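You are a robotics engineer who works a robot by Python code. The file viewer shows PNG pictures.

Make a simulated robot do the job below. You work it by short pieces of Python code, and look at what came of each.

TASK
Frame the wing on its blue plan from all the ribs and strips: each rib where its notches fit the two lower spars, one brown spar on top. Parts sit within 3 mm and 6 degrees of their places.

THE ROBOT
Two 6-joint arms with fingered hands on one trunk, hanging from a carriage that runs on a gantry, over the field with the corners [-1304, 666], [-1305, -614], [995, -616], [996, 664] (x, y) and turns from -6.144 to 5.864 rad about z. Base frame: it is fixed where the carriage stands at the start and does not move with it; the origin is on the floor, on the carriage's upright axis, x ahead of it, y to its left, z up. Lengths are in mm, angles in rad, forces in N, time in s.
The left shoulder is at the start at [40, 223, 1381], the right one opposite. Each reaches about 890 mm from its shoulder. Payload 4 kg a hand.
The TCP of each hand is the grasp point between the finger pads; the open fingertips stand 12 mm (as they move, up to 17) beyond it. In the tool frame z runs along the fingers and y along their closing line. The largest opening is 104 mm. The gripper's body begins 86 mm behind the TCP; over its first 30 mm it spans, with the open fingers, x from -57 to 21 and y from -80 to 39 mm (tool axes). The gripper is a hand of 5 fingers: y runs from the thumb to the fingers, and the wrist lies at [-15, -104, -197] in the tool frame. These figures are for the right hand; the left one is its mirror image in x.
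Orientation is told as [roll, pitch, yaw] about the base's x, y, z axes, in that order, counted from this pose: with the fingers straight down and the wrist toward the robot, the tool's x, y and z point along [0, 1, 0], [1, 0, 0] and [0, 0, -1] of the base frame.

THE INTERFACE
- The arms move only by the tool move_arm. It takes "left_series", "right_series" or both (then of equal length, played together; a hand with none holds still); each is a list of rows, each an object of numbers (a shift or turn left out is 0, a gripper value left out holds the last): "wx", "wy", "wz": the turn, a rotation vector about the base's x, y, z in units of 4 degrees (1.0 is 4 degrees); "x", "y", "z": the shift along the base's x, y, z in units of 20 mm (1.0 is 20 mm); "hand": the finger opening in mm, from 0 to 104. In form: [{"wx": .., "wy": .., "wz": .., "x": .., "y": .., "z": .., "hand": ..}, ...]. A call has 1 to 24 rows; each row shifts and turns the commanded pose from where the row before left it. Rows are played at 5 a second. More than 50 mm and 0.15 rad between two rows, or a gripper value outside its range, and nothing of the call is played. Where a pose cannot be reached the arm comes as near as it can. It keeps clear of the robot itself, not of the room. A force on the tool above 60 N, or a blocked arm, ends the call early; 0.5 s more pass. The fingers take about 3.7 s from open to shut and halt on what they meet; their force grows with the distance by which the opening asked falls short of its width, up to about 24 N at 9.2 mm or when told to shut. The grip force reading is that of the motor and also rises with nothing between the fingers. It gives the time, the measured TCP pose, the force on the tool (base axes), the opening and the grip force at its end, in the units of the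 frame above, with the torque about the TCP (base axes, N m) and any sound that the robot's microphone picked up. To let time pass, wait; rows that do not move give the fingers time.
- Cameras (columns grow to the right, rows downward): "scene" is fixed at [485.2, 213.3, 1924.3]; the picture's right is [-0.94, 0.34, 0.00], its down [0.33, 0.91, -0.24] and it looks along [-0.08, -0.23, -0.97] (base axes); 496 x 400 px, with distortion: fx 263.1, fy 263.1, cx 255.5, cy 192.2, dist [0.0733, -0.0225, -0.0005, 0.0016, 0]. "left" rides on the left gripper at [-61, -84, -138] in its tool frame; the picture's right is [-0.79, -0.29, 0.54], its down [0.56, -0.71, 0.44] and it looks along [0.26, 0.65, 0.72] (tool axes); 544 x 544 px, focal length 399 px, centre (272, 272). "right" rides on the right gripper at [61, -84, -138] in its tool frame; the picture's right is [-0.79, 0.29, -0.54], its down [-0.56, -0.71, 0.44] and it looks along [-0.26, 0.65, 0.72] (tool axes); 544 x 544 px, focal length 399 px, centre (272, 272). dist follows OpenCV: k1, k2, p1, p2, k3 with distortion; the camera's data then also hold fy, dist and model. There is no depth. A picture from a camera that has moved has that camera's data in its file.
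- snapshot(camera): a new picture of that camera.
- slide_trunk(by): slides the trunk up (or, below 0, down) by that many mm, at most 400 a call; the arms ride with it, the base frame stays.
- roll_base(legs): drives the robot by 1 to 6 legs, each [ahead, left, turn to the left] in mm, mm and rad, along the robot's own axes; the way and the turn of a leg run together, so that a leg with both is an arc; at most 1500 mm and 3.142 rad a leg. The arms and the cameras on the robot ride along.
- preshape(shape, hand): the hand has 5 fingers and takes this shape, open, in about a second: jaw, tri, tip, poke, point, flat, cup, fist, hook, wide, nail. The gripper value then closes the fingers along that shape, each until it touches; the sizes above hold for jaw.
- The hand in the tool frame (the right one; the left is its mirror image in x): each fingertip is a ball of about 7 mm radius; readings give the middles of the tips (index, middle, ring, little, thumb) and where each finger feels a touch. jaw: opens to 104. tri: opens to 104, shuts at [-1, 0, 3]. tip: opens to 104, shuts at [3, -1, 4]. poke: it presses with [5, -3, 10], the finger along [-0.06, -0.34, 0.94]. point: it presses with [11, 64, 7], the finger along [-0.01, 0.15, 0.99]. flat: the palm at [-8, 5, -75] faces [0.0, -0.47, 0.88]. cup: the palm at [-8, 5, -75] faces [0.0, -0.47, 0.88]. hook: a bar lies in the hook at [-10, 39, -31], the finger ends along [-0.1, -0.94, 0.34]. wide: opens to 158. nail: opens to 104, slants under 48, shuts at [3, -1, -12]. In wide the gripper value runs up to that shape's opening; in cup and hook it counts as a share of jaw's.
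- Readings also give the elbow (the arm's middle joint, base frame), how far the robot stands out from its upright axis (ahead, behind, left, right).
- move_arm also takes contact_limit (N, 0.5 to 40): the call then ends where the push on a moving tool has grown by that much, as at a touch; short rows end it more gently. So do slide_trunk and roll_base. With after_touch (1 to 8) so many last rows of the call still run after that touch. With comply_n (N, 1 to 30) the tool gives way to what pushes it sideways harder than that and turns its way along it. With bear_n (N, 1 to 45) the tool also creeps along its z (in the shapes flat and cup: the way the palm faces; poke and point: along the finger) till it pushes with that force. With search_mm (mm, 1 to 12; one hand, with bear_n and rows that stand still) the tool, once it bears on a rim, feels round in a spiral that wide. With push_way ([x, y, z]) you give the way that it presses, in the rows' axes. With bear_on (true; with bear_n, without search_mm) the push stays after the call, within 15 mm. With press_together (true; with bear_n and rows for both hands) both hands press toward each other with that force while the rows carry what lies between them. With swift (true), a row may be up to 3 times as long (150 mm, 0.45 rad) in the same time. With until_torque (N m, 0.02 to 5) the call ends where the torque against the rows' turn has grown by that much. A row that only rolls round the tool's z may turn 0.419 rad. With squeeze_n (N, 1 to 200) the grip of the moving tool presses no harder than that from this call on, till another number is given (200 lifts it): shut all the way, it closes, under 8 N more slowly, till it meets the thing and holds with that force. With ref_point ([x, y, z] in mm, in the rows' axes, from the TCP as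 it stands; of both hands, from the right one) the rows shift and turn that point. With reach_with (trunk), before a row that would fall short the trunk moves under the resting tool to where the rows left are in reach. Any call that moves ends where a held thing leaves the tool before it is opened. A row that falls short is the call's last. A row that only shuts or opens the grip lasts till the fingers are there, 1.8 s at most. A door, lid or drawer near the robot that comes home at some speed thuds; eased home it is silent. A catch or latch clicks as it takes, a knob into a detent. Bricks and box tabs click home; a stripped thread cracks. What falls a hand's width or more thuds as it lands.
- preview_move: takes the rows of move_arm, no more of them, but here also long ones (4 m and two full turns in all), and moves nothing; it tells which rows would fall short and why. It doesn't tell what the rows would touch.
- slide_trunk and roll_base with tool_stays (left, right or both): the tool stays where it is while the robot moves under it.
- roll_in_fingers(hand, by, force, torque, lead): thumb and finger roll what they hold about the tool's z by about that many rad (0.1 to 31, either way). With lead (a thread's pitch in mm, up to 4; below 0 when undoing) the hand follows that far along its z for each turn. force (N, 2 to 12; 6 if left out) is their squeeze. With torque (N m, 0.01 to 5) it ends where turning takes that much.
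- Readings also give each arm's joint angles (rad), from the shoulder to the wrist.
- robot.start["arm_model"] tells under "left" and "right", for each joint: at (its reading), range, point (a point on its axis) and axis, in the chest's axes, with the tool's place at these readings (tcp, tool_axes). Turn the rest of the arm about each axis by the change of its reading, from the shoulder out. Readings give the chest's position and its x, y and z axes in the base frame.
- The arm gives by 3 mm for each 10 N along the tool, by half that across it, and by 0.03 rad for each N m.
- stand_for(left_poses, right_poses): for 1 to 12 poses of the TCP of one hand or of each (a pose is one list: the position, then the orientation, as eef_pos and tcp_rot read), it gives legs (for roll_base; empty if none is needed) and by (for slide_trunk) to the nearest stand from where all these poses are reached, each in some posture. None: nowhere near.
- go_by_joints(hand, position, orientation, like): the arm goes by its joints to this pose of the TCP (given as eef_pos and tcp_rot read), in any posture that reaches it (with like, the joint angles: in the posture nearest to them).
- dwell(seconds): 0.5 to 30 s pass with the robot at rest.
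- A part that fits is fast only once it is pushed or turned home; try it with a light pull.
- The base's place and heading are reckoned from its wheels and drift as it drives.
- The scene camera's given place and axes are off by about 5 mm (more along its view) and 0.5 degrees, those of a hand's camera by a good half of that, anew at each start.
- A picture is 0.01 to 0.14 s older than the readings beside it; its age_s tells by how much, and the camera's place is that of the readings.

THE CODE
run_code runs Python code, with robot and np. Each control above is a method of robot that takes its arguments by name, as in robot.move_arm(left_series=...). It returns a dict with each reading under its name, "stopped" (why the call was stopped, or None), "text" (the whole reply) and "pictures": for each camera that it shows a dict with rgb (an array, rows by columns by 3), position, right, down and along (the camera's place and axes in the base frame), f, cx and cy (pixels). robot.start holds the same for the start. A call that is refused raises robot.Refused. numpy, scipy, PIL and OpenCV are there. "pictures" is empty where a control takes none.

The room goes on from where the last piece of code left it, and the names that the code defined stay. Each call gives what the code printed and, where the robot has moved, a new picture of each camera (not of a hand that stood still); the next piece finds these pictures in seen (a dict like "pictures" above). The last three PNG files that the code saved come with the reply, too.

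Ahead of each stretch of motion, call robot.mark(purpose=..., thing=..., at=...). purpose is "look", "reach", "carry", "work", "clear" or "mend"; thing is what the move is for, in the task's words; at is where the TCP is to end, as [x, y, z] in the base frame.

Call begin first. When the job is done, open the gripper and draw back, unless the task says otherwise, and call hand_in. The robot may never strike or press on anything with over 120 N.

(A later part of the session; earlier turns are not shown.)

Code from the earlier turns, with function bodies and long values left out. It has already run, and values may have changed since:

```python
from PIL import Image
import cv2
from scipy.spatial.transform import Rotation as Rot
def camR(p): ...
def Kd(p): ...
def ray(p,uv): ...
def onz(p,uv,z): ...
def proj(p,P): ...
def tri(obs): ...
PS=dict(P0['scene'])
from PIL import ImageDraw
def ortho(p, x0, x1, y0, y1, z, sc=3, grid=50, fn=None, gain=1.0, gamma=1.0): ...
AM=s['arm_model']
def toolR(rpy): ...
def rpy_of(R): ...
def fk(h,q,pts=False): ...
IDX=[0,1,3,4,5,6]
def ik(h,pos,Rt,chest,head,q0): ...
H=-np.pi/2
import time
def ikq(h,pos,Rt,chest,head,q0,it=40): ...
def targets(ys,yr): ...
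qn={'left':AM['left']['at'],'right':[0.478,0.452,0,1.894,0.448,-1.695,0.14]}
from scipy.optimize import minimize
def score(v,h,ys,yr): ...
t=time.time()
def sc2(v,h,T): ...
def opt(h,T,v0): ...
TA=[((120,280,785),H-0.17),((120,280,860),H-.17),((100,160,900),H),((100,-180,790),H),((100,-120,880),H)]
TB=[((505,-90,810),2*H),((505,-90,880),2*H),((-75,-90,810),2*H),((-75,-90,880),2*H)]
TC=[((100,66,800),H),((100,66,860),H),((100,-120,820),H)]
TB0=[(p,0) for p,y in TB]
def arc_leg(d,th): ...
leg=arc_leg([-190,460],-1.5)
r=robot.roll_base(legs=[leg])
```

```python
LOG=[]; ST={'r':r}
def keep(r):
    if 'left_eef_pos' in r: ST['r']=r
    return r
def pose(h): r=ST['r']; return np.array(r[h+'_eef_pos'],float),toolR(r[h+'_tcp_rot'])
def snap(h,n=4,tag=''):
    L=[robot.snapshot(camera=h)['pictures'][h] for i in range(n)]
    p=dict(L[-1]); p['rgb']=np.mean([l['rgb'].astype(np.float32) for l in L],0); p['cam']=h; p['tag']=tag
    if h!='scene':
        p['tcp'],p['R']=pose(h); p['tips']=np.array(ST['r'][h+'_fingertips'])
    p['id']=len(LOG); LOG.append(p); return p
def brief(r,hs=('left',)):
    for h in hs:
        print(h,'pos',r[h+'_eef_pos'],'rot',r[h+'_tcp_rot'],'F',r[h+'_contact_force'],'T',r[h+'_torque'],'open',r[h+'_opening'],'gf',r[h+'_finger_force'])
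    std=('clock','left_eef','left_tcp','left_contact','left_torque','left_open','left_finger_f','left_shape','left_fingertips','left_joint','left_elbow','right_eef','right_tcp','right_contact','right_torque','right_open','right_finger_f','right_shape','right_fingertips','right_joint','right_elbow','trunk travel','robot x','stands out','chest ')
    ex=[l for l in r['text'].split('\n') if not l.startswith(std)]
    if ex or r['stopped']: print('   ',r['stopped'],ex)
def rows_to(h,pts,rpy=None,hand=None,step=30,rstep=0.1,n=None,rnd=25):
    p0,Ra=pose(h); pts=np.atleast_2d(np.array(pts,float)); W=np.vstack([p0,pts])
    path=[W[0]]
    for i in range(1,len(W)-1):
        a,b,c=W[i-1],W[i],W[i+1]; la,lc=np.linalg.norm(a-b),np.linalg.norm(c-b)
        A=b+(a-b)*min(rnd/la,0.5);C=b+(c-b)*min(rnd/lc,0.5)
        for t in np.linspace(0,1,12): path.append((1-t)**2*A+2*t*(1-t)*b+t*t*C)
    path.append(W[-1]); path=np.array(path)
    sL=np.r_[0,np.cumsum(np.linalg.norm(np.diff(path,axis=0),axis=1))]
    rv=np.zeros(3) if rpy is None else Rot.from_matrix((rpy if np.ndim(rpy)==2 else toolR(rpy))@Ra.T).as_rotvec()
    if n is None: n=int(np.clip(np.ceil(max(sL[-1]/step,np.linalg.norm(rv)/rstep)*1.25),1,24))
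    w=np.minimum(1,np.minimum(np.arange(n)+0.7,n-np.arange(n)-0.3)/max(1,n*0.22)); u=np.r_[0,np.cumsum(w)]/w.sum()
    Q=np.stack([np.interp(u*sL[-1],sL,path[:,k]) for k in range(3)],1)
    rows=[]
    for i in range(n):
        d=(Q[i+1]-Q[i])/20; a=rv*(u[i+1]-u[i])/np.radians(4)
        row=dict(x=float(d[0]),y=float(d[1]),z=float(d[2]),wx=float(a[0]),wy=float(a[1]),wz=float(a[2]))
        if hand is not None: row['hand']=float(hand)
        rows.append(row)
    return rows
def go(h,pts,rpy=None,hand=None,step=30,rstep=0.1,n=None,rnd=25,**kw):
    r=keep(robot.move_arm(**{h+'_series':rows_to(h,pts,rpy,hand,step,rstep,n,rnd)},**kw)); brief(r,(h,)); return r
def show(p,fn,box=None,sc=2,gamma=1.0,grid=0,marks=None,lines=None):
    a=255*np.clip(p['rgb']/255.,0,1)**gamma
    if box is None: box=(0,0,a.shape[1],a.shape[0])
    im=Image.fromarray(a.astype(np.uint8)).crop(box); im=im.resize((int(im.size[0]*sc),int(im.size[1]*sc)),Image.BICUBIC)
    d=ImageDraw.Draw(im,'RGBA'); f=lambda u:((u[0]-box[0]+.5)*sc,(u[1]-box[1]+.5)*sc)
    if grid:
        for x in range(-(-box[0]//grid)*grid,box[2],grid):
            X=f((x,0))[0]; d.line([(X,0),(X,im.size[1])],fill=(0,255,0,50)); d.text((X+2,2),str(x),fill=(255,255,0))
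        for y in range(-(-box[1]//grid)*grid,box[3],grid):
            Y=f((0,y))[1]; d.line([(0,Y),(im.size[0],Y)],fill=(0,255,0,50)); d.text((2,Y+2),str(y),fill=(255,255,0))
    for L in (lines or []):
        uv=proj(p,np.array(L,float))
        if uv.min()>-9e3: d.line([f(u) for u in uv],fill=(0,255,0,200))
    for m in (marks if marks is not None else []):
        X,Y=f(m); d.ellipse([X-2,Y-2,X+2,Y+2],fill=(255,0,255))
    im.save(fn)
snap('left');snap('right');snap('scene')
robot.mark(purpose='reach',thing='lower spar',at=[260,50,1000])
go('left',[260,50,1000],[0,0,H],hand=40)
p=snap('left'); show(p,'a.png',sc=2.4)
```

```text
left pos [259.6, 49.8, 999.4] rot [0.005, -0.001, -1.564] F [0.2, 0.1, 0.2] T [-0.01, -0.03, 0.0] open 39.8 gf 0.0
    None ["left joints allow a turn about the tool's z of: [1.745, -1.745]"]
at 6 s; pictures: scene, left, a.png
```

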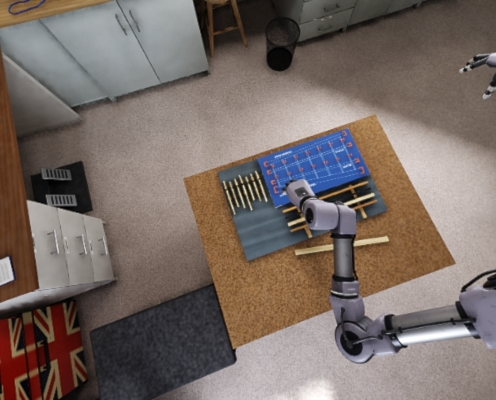

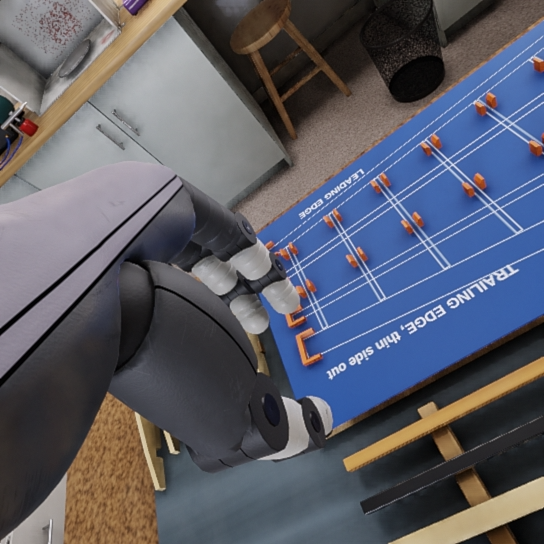

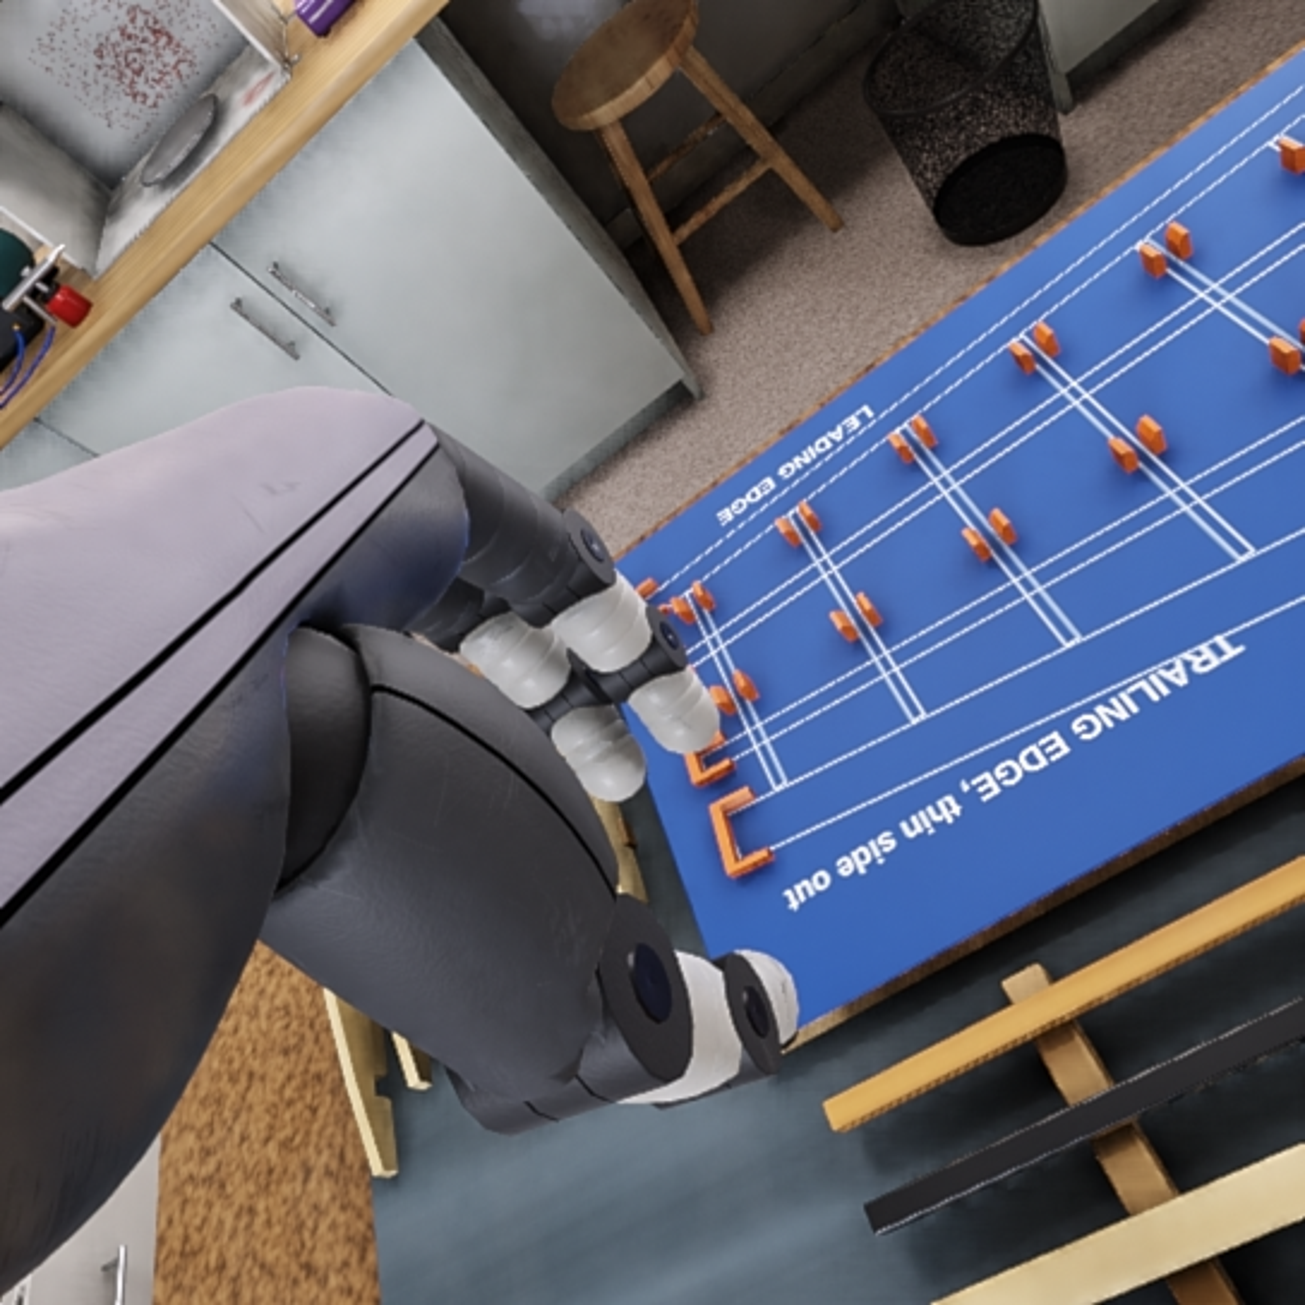

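```python
def sample(p,P):
    uv=proj(p,P).astype(np.float32)
    if uv.ndim==2: return cv2.remap(p['rgb'].astype(np.float32),uv[None,:,0],uv[None,:,1],cv2.INTER_CUBIC)[0]
    return cv2.remap(p['rgb'].astype(np.float32),uv[...,0],uv[...,1],cv2.INTER_CUBIC)
X,Y=np.meshgrid(np.arange(185,262,.5),np.arange(-190,-60,.5))
for z in range(776,812,4):
    a=sample(LOG[0],np.stack([X,Y,X*0+z],-1))[...,1];b=sample(LOG[3],np.stack([X,Y,X*0+z],-1))[...,1]
    print(z,np.corrcoef(a.ravel(),b.ravel())[0,1].round(3),cv2.phaseCorrelate(a,b,cv2.createHanningWindow(a.shape[::-1],cv2.CV_32F)))
ortho(LOG[3],-30,370,-220,150,794,sc=3.5,fn='a.png')
show(LOG[0],'b.png',(330,320,544,544),6)
```

```text
776 0.032 ((8.243277257065316, 54.38560549088456), 0.28712326332374855)
780 0.04 ((7.706986857425889, 58.0094978689645), 0.27221110193817705)
784 -0.003 ((7.465270164202195, -68.23880921198193), 0.23816538871438414)
788 -0.061 ((7.259704891142405, -14.113025336257607), 0.05017958270178901)
792 -0.017 ((6.585793449691749, -58.67569834579709), 0.2753483380211724)
796 -0.057 ((6.25973833948386, -53.705563157176385), 0.3026201629638672)
800 -0.084 ((5.891027208702823, -48.69902588050704), 0.3432317249863236)
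804 -0.034 ((5.540039932565435, -43.81328282257874), 0.3429940554389247)
808 -0.047 ((5.19505542854165, -38.99423338865677), 0.3739277869683725)
at 6 s; pictures: a.png, b.png
```

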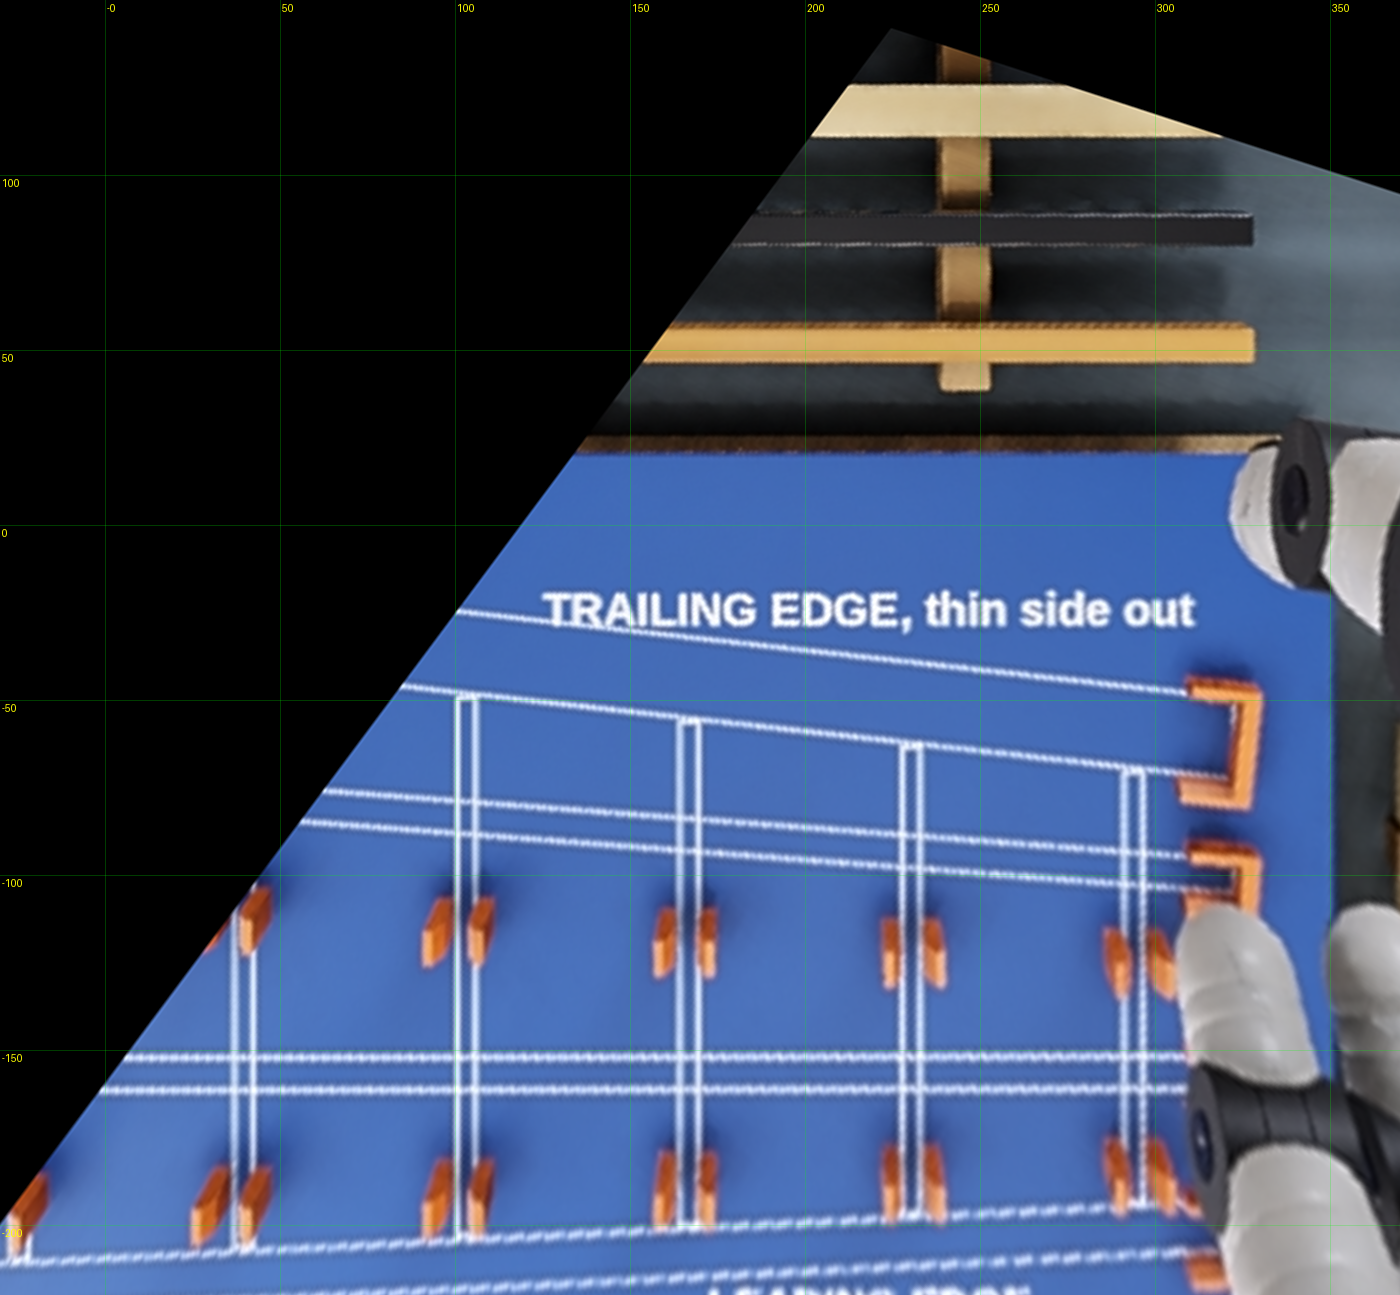

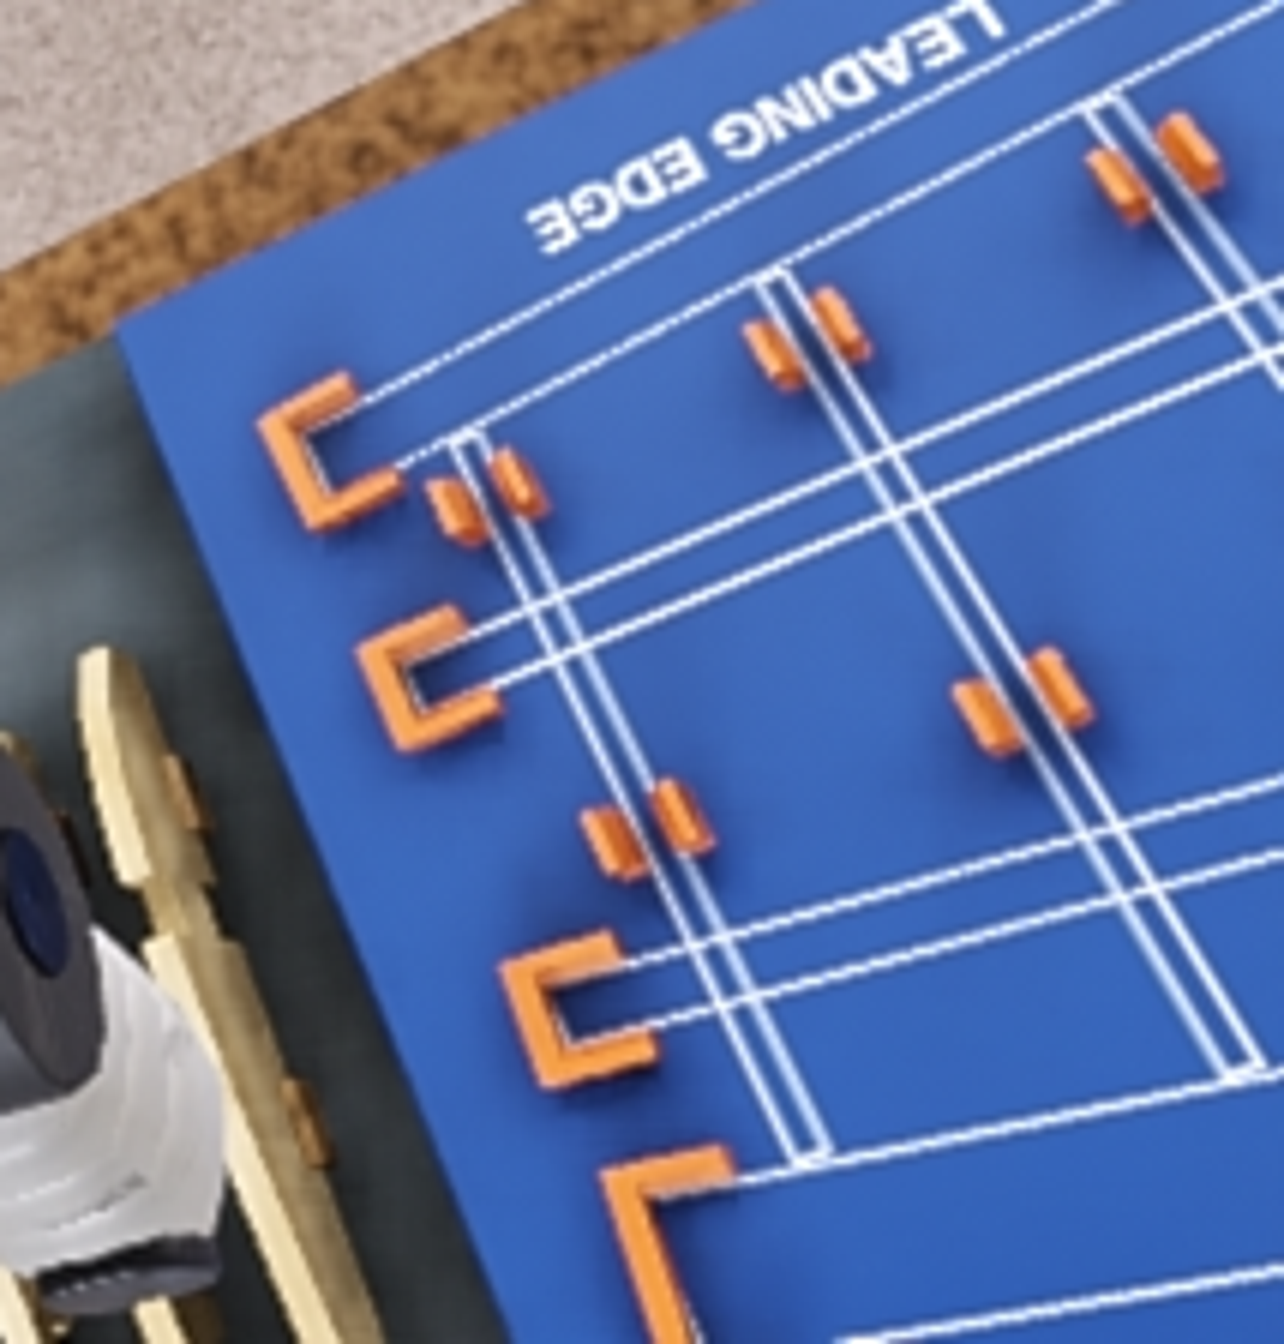

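```python
X,Y=np.meshgrid(np.arange(185,280,.5),np.arange(-180,-40,.5))
for z in range(828,846,2):
    a=sample(LOG[0],np.stack([X,Y,X*0+z],-1))[...,1];b=sample(LOG[3],np.stack([X,Y,X*0+z],-1))[...,1]
    print(z,np.corrcoef(a.ravel(),b.ravel())[0,1].round(3),cv2.phaseCorrelate(a,b,cv2.createHanningWindow(a.shape[::-1],cv2.CV_32F)))
ortho(LOG[3],-30,370,-220,150,838,sc=3.5,fn='a.png')
ortho(PS,-150,560,-220,360,838,sc=2,fn='b.png',gamma=0.8)
```

```text
828 0.074 ((3.0254865884394206, -14.404077049919863), 0.46927815510167015)
830 0.032 ((2.8764424339289434, -11.856522828222325), 0.46194242548059533)
832 0.072 ((2.4611464765507094, -9.690379056289032), 0.4367401922742526)
834 0.12 ((2.4179009207606583, -7.14149402848534), 0.5012194409414574)
836 0.17 ((2.321458827193723, -4.528630789476665), 0.5098930936720636)
838 0.424 ((2.020976554220212, -2.360520516915983), 0.5143022584142508)
840 0.633 ((1.8033115631487107, 0.24745633355681207), 0.5375721733327266)
842 0.377 ((1.610349138913051, 2.832939892882848), 0.5369647429497154)
844 0.236 ((1.4226797622291087, 5.065934891629269), 0.5402399845145367)
at 6 s; pictures: a.png, b.png
```

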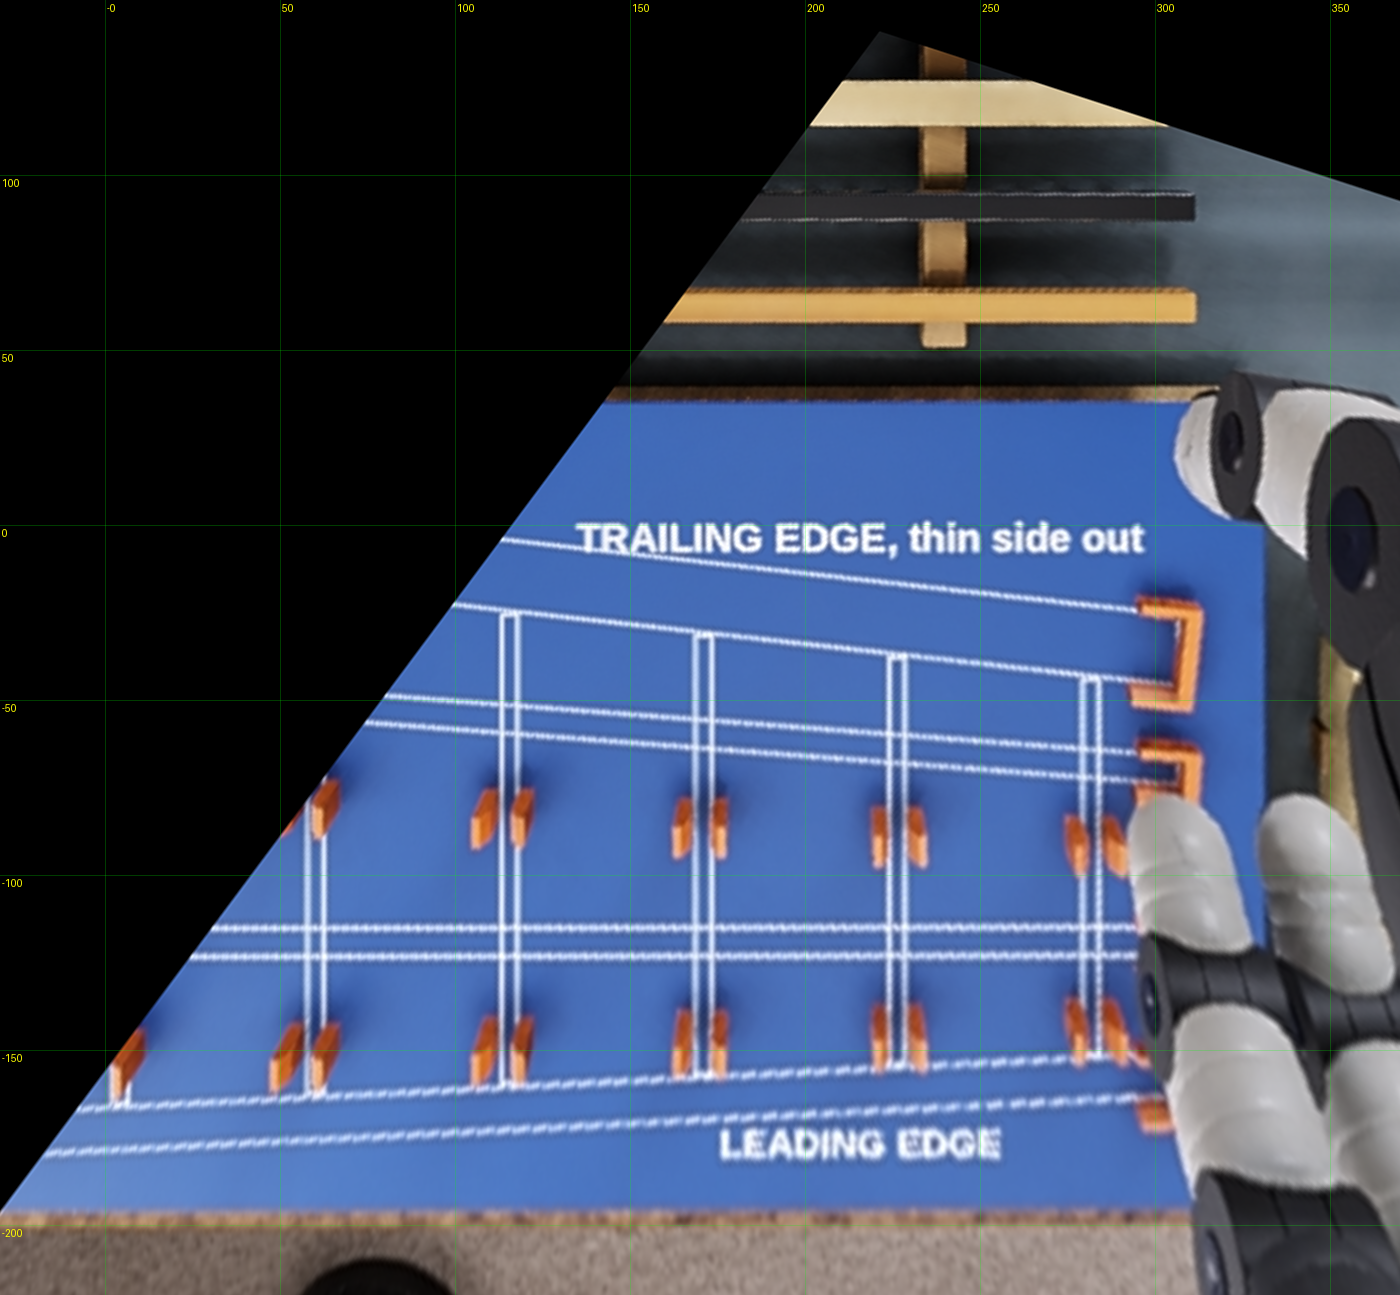

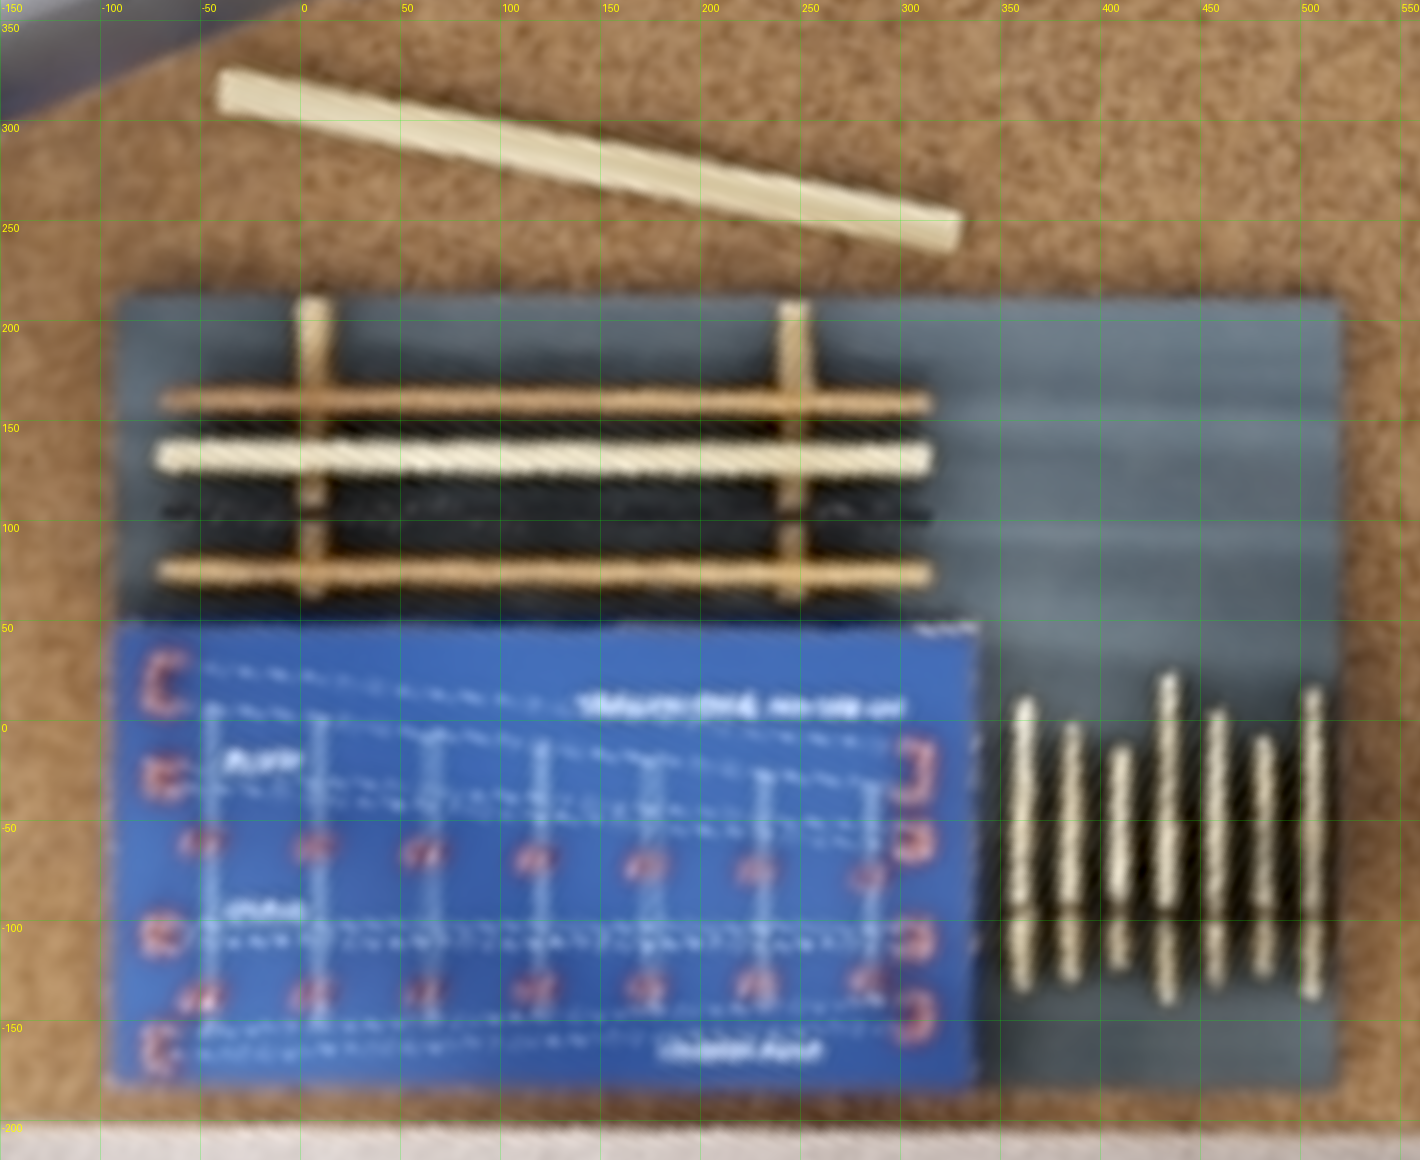

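```python
CP={'right':np.array([61,-84,-138.]),'left':np.array([-61,-84,-138.])}
CR={}
for h,p in (('left',LOG[0]),('right',LOG[1]),('left',LOG[3])):
    CR[h]=camR(p)@p['R']; CP[h]=p['R'].T@(p['position']-p['tcp']); print(h,CP[h],CR[h])
poly=np.array([(-300,260),(0,205),(40,185),(130,160),(175,168),(245,210),(300,290),(335,410),(320,450),(205,475),(0,535),(-300,600)],np.float32); polyR=poly.copy(); polyR[:,0]=544-poly[:,0]
def fake(h,pos,R):
    c=CR[h]@R.T; return dict(position=pos+R@CP[h],right=c[0],down=c[1],along=c[2],f=398.7,cx=272,cy=272)
KP=np.array([(-85,-190,840),(-85,30,840),(-80,100,850),(-80,-180,870),(115,-175,860),(115,0,840),(310,-170,850),(310,-20,850)],float)
chest=np.array(ST['r']['chest position']);hd=-1.506
def vis(p):
    uv=proj(p,KP)
    return np.array([min(u[0],u[1],544-u[0],544-u[1],-cv2.pointPolygonTest(polyR,(float(u[0]),float(u[1])),True)) for u in uv]),uv
def cost(v):
    pos=v[:3]*100;R=toolR(v[3:]/3);p=fake('right',pos,R)
    m,uv=vis(p); q,mar,P=ikq('right',pos,R,chest,hd,qn['right'],20)
    c=np.sum(np.clip(15-m,0,500))*0.02+np.linalg.norm(p['position']-[-75,-80,840])/100+max(0,0.15-mar)*20+max(0,950-pos[2])*0.05+max(0,pos[0]+70)*0.05+0.3*np.hypot(v[3],v[4])/3
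    return c
rng=np.random.default_rng(0);res=[]
for k in range(10):
    v0=np.array([-1.5,rng.uniform(-2,1.5),10.2,0,0,3*rng.uniform(-1.6,0.3)])
    o=minimize(cost,v0,method='Nelder-Mead',options=dict(maxfev=900,initial_simplex=np.vstack([v0,v0+0.6*np.eye(6)])))
    pos=o.x[:3]*100;R=toolR(o.x[3:]/3);p=fake('right',pos,R)
    print(round(o.fun,2),pos.round(),o.x[3:]/3,p['position'].round(),vis(p)[0].round(),ikq('right',pos,R,chest,hd,qn['right'])[0].round(2))
```

```text
left [ -59.91   -84.892 -137.   ] [[-0.789 -0.287  0.543]
 [ 0.557 -0.707  0.436]
 [ 0.258  0.647  0.718]]
right [  60.348  -83.523 -137.7  ] [[-0.79   0.289 -0.542]
 [-0.558 -0.705  0.438]
 [-0.256  0.648  0.718]]
left [ -59.338  -85.374 -136.584] [[-0.79  -0.288  0.541]
 [ 0.557 -0.706  0.438]
 [ 0.256  0.647  0.718]]
3.94 [-241.   32.  950.] [ 0.448  0.05  -0.981] [-288.   92. 1104.] [ 15. 115.  33.  37.  72.  66.  16.  15.] [ 0.06 -0.24  0.    1.98  0.4  -1.68 -0.27]
4.47 [-208. -132.  950.] [ 0.773  1.25  -2.298] [-319. -177. 1074.] [ 81. -11.  15.  87.  62.  51.  15.  22.] [ 0.5  -0.09  0.    1.27  0.61 -1.56  1.56]
4.36 [-202. -206. 1068.] [-0.134  0.171  0.303] [-283. -150. 1209.] [46. 59. 15. 42. 18. 74. 32. 51.] [ 1.12 -0.25  0.    0.69  0.37 -1.7  -1.57]
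6.13 [-147. -169. 1167.] [ 0.676 -0.094 -0.442] [-251. -163. 1304.] [ 27.  15.  12.  15. -27.  82.  18.  88.] [ 1.23 -0.14  0.    0.6   0.94 -1.74 -0.5 ]
5.96 [-205.   15. 1116.] [ 0.379 -0.54  -0.507] [-333.   91. 1202.] [ 36.  15.  15.  15. -35.  82.  15.  95.] [ 0.22 -0.01  0.    2.16  1.15 -1.65 -0.39]
3.36 [-160.  -36.  950.] [ 0.908  0.531 -0.969] [-222.  -72. 1106.] [30. 15. 76. 49. 53. 99. 15. 22.] [ 0.52 -0.22  0.    1.25  0.57 -1.76  0.22]
3.34 [-156.  -40.  950.] [ 0.888  0.497 -1.004] [-219.  -69. 1107.] [15. 15. 86. 35. 72. 92. 34. 15.] [ 0.51 -0.23  0.    1.28  0.56 -1.73  0.22]
3.88 [-215.  -48.  950.] [ 0.657  0.262 -0.876] [-271.  -38. 1113.] [  7. 110.  15.  33.  67.  62.   9.  21.] [ 0.46 -0.16  0.    1.43  0.56 -1.75 -0.12]
6.68 [-107. -118. 1065.] [ 0.552 -0.179 -0.388] [-216.  -96. 1197.] [ 34.  15. -60.  15. -43.  98.  16.  98.] [ 0.85 -0.25  0.    1.03  0.81 -1.71 -0.6 ]
3.72 [-230.  -26.  951.] [ 0.62   0.205 -0.911] [-286.   -4. 1112.] [ 15. 114.  19.  40.  68.  63.  15.  21.] [ 0.35 -0.14  0.    1.61  0.56 -1.75 -0.13]
at 6 s; pictures: none, as the robot has not moved
```

```python
OBS=([-165,-38,958],[0.89,0.5,-1.0])
rr=rows_to('right',OBS[0],OBS[1],hand=20,n=16)
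print(robot.preview_move(right_series=rr)['text'])
```

```text
right hand would fall short: row 11, 13, 15 (row 11: joint 6 at its end (1 is at the shoulder); short by 24.0 mm and 0.087 rad; another posture of the arm reaches the last pose; with reach_with the robot looks for a place from which the rows are in reach)
right fingertips at the last pose, as now bent (base frame): [[-127.0, -79.0, 936.0], [-141.0, -80.0, 921.0], [-159.0, -83.0, 909.0], [-187.0, -93.0, 904.0], [-191.0, 6.0, 985.0]]
at 6 s; pictures: scene
```

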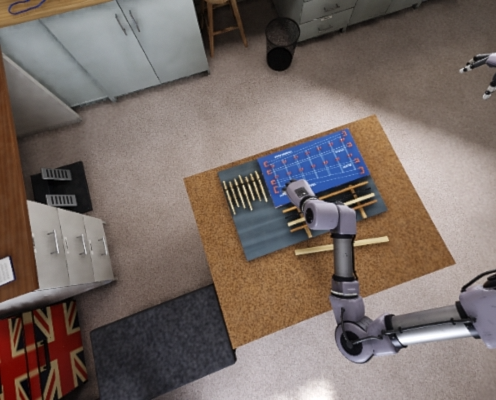

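```python
for o in ([0.89,0.6,-1.1],[0.89,0.65,-1.1],[0.85,0.6,-1.15]):
    pos=np.array([-168,-40,958.])
    rr=rows_to('right',pos,o,hand=20,n=16)
    print(o,vis(fake('right',pos,toolR(o)))[0].round(),ikq('right',pos,toolR(o),chest,hd,qn['right'])[0],robot.preview_move(right_series=rr)['text'])
print(ST['r']['text'])
```

```text
[0.89, 0.6, -1.1] [ 50.  18.  74.  72.  66.  74.  37. -18.] [ 0.498 -0.22   0.     1.324  0.534 -1.776  0.367] every row is in reach
right fingertips at the last pose, as now bent (base frame): [[-136.0, -82.0, 931.0], [-151.0, -80.0, 916.0], [-169.0, -80.0, 905.0], [-198.0, -87.0, 901.0], [-188.0, 5.0, 990.0]]
[0.89, 0.65, -1.1] [ 63.  19.  67.  84.  53.  71.  22. -27.] [ 0.522 -0.222  0.     1.284  0.523 -1.798  0.393] every row is in reach
right fingertips at the last pose, as now bent (base frame): [[-137.0, -81.0, 928.0], [-152.0, -78.0, 914.0], [-170.0, -78.0, 903.0], [-200.0, -84.0, 900.0], [-188.0, 3.0, 993.0]]
[0.85, 0.6, -1.15] [ 55.  23.  82.  76.  69.  60.  23. -38.] [ 0.48  -0.237  0.     1.359  0.483 -1.772  0.383] every row is in reach
right fingertips at the last pose, as now bent (base frame): [[-138.0, -83.0, 930.0], [-153.0, -81.0, 916.0], [-172.0, -81.0, 905.0], [-201.0, -87.0, 903.0], [-186.0, 6.0, 990.0]]
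clock: 6.1
left_eef_pos: [259.6, 49.8, 999.4]
left_tcp_rot: [0.005, -0.001, -1.564]
left_contact_force: [0.2, 0.1, 0.2]
left_torque: [-0.01, -0.03, 0.0]
left_opening: 39.8
left_finger_force: 0.0
left_shape: jaw
left_fingertips: [[-7.5, 26.7, 5.0], [9.8, 26.6, 3.8], [27.4, 26.6, -0.3], [48.3, 27.5, -11.4], [-0.4, -27.7, 2.8]]
left_joint angles: [-0.215, 0.869, 0.0, 2.114, 0.618, -1.108, 0.391]
left_elbow: [297.4, 469.9, 1158.0]
right_eef_pos: [-418.8, -100.2, 1113.1]
right_tcp_rot: [0.0, 0.002, -1.507]
right_contact_force: [0.4, 0.1, -0.3]
right_torque: [-0.02, 0.01, 0.03]
right_opening: 103.7
right_finger_force: 0.0
right_shape: jaw
right_fingertips: [[10.9, 57.5, 3.0], [-10.0, 58.7, 3.0], [-31.3, 58.7, -0.6], [-55.3, 53.9, -18.0], [-0.3, -58.4, 2.4]]
right_joint angles: [0.478, 0.452, 0.0, 1.894, -2.693, 1.695, -3.0]
right_elbow: [-544.7, 230.2, 1121.5]
left joints allow a turn about the tool's z of: [1.745, -1.745]
trunk travel left (down, up): [-714.0, 86.0]
robot x, y, heading: [-192.1, 463.2, -1.508]
stands out: [623.0, 94.0, 566.0, 441.0]
chest position: [-188.3, 461.9, 1381.6]
chest axes: [[0.0648, -0.9979, -0.0001], [0.9979, 0.0648, 0.0], [0.0, -0.0001, 1.0]]
at 6 s; pictures: scene
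```

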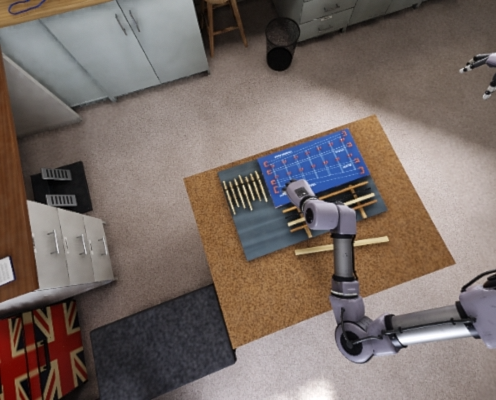

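```python
robot.mark(purpose='reach',thing='brown lower spar',at=[170,62,930])
r=keep(robot.preshape(shape='tri',hand='left')); print(r['left_fingertips'],r['left_opening'])
o=[0.91,0.58,-1.05]
rr=rows_to('right',[-168,-36,960],o,hand=20,n=16); ll=rows_to('left',[170,62,930],[0,0,H],hand=22,n=16)
t=robot.preview_move(right_series=rr,left_series=ll)['text']; print(t)
if 'fall short' in t: rr=rows_to('right',[-168,-36,960],[0.91,0.6,-1.1],hand=20,n=16)
r=keep(robot.move_arm(right_series=rr,left_series=ll)); brief(r,('left','right')); print(r['left_fingertips'])
pl=snap('left');pr=snap('right');snap('scene');show(pl,'a.png',sc=2.4);show(pr,'b.png',sc=2.4)
```

```text
[[-11.1, 56.7, 3.4], [9.9, 57.9, 4.5], [26.8, -7.8, -50.2], [42.2, -10.0, -57.0], [-0.3, -58.2, 0.9]] 95.9
every row is in reach
left fingertips at the last pose, as now bent (base frame): [[159.0, 5.0, 928.0], [180.0, 4.0, 927.0], [196.0, 71.0, 984.0], [212.0, 72.0, 991.0], [170.0, 122.0, 930.0]]
right fingertips at the last pose, as now bent (base frame): [[-134.0, -77.0, 933.0], [-148.0, -76.0, 918.0], [-166.0, -77.0, 907.0], [-195.0, -85.0, 902.0], [-191.0, 8.0, 991.0]]
left pos [169.6, 62.6, 930.6] rot [0.005, -0.001, -1.573] F [-0.3, -0.5, -0.6] T [-0.01, -0.05, -0.02] open 20.8 gf 0.0
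right pos [-166.1, -36.0, 960.4] rot [0.911, 0.582, -1.058] F [-0.3, 0.2, -0.2] T [0.03, -0.02, -0.01] open 19.8 gf 0.0
    None ["left joints allow a turn about the tool's z of: [1.745, -2.094]", "right joints allow a turn about the tool's z of: [0.698, 0.0]"]
[[-6.7, 17.7, 4.3], [9.3, 18.1, 3.9], [25.8, -6.7, -54.9], [41.7, -10.1, -62.2], [-0.1, -19.2, 3.6]]
at 11 s; pictures: scene, right, left, a.png, b.png
```

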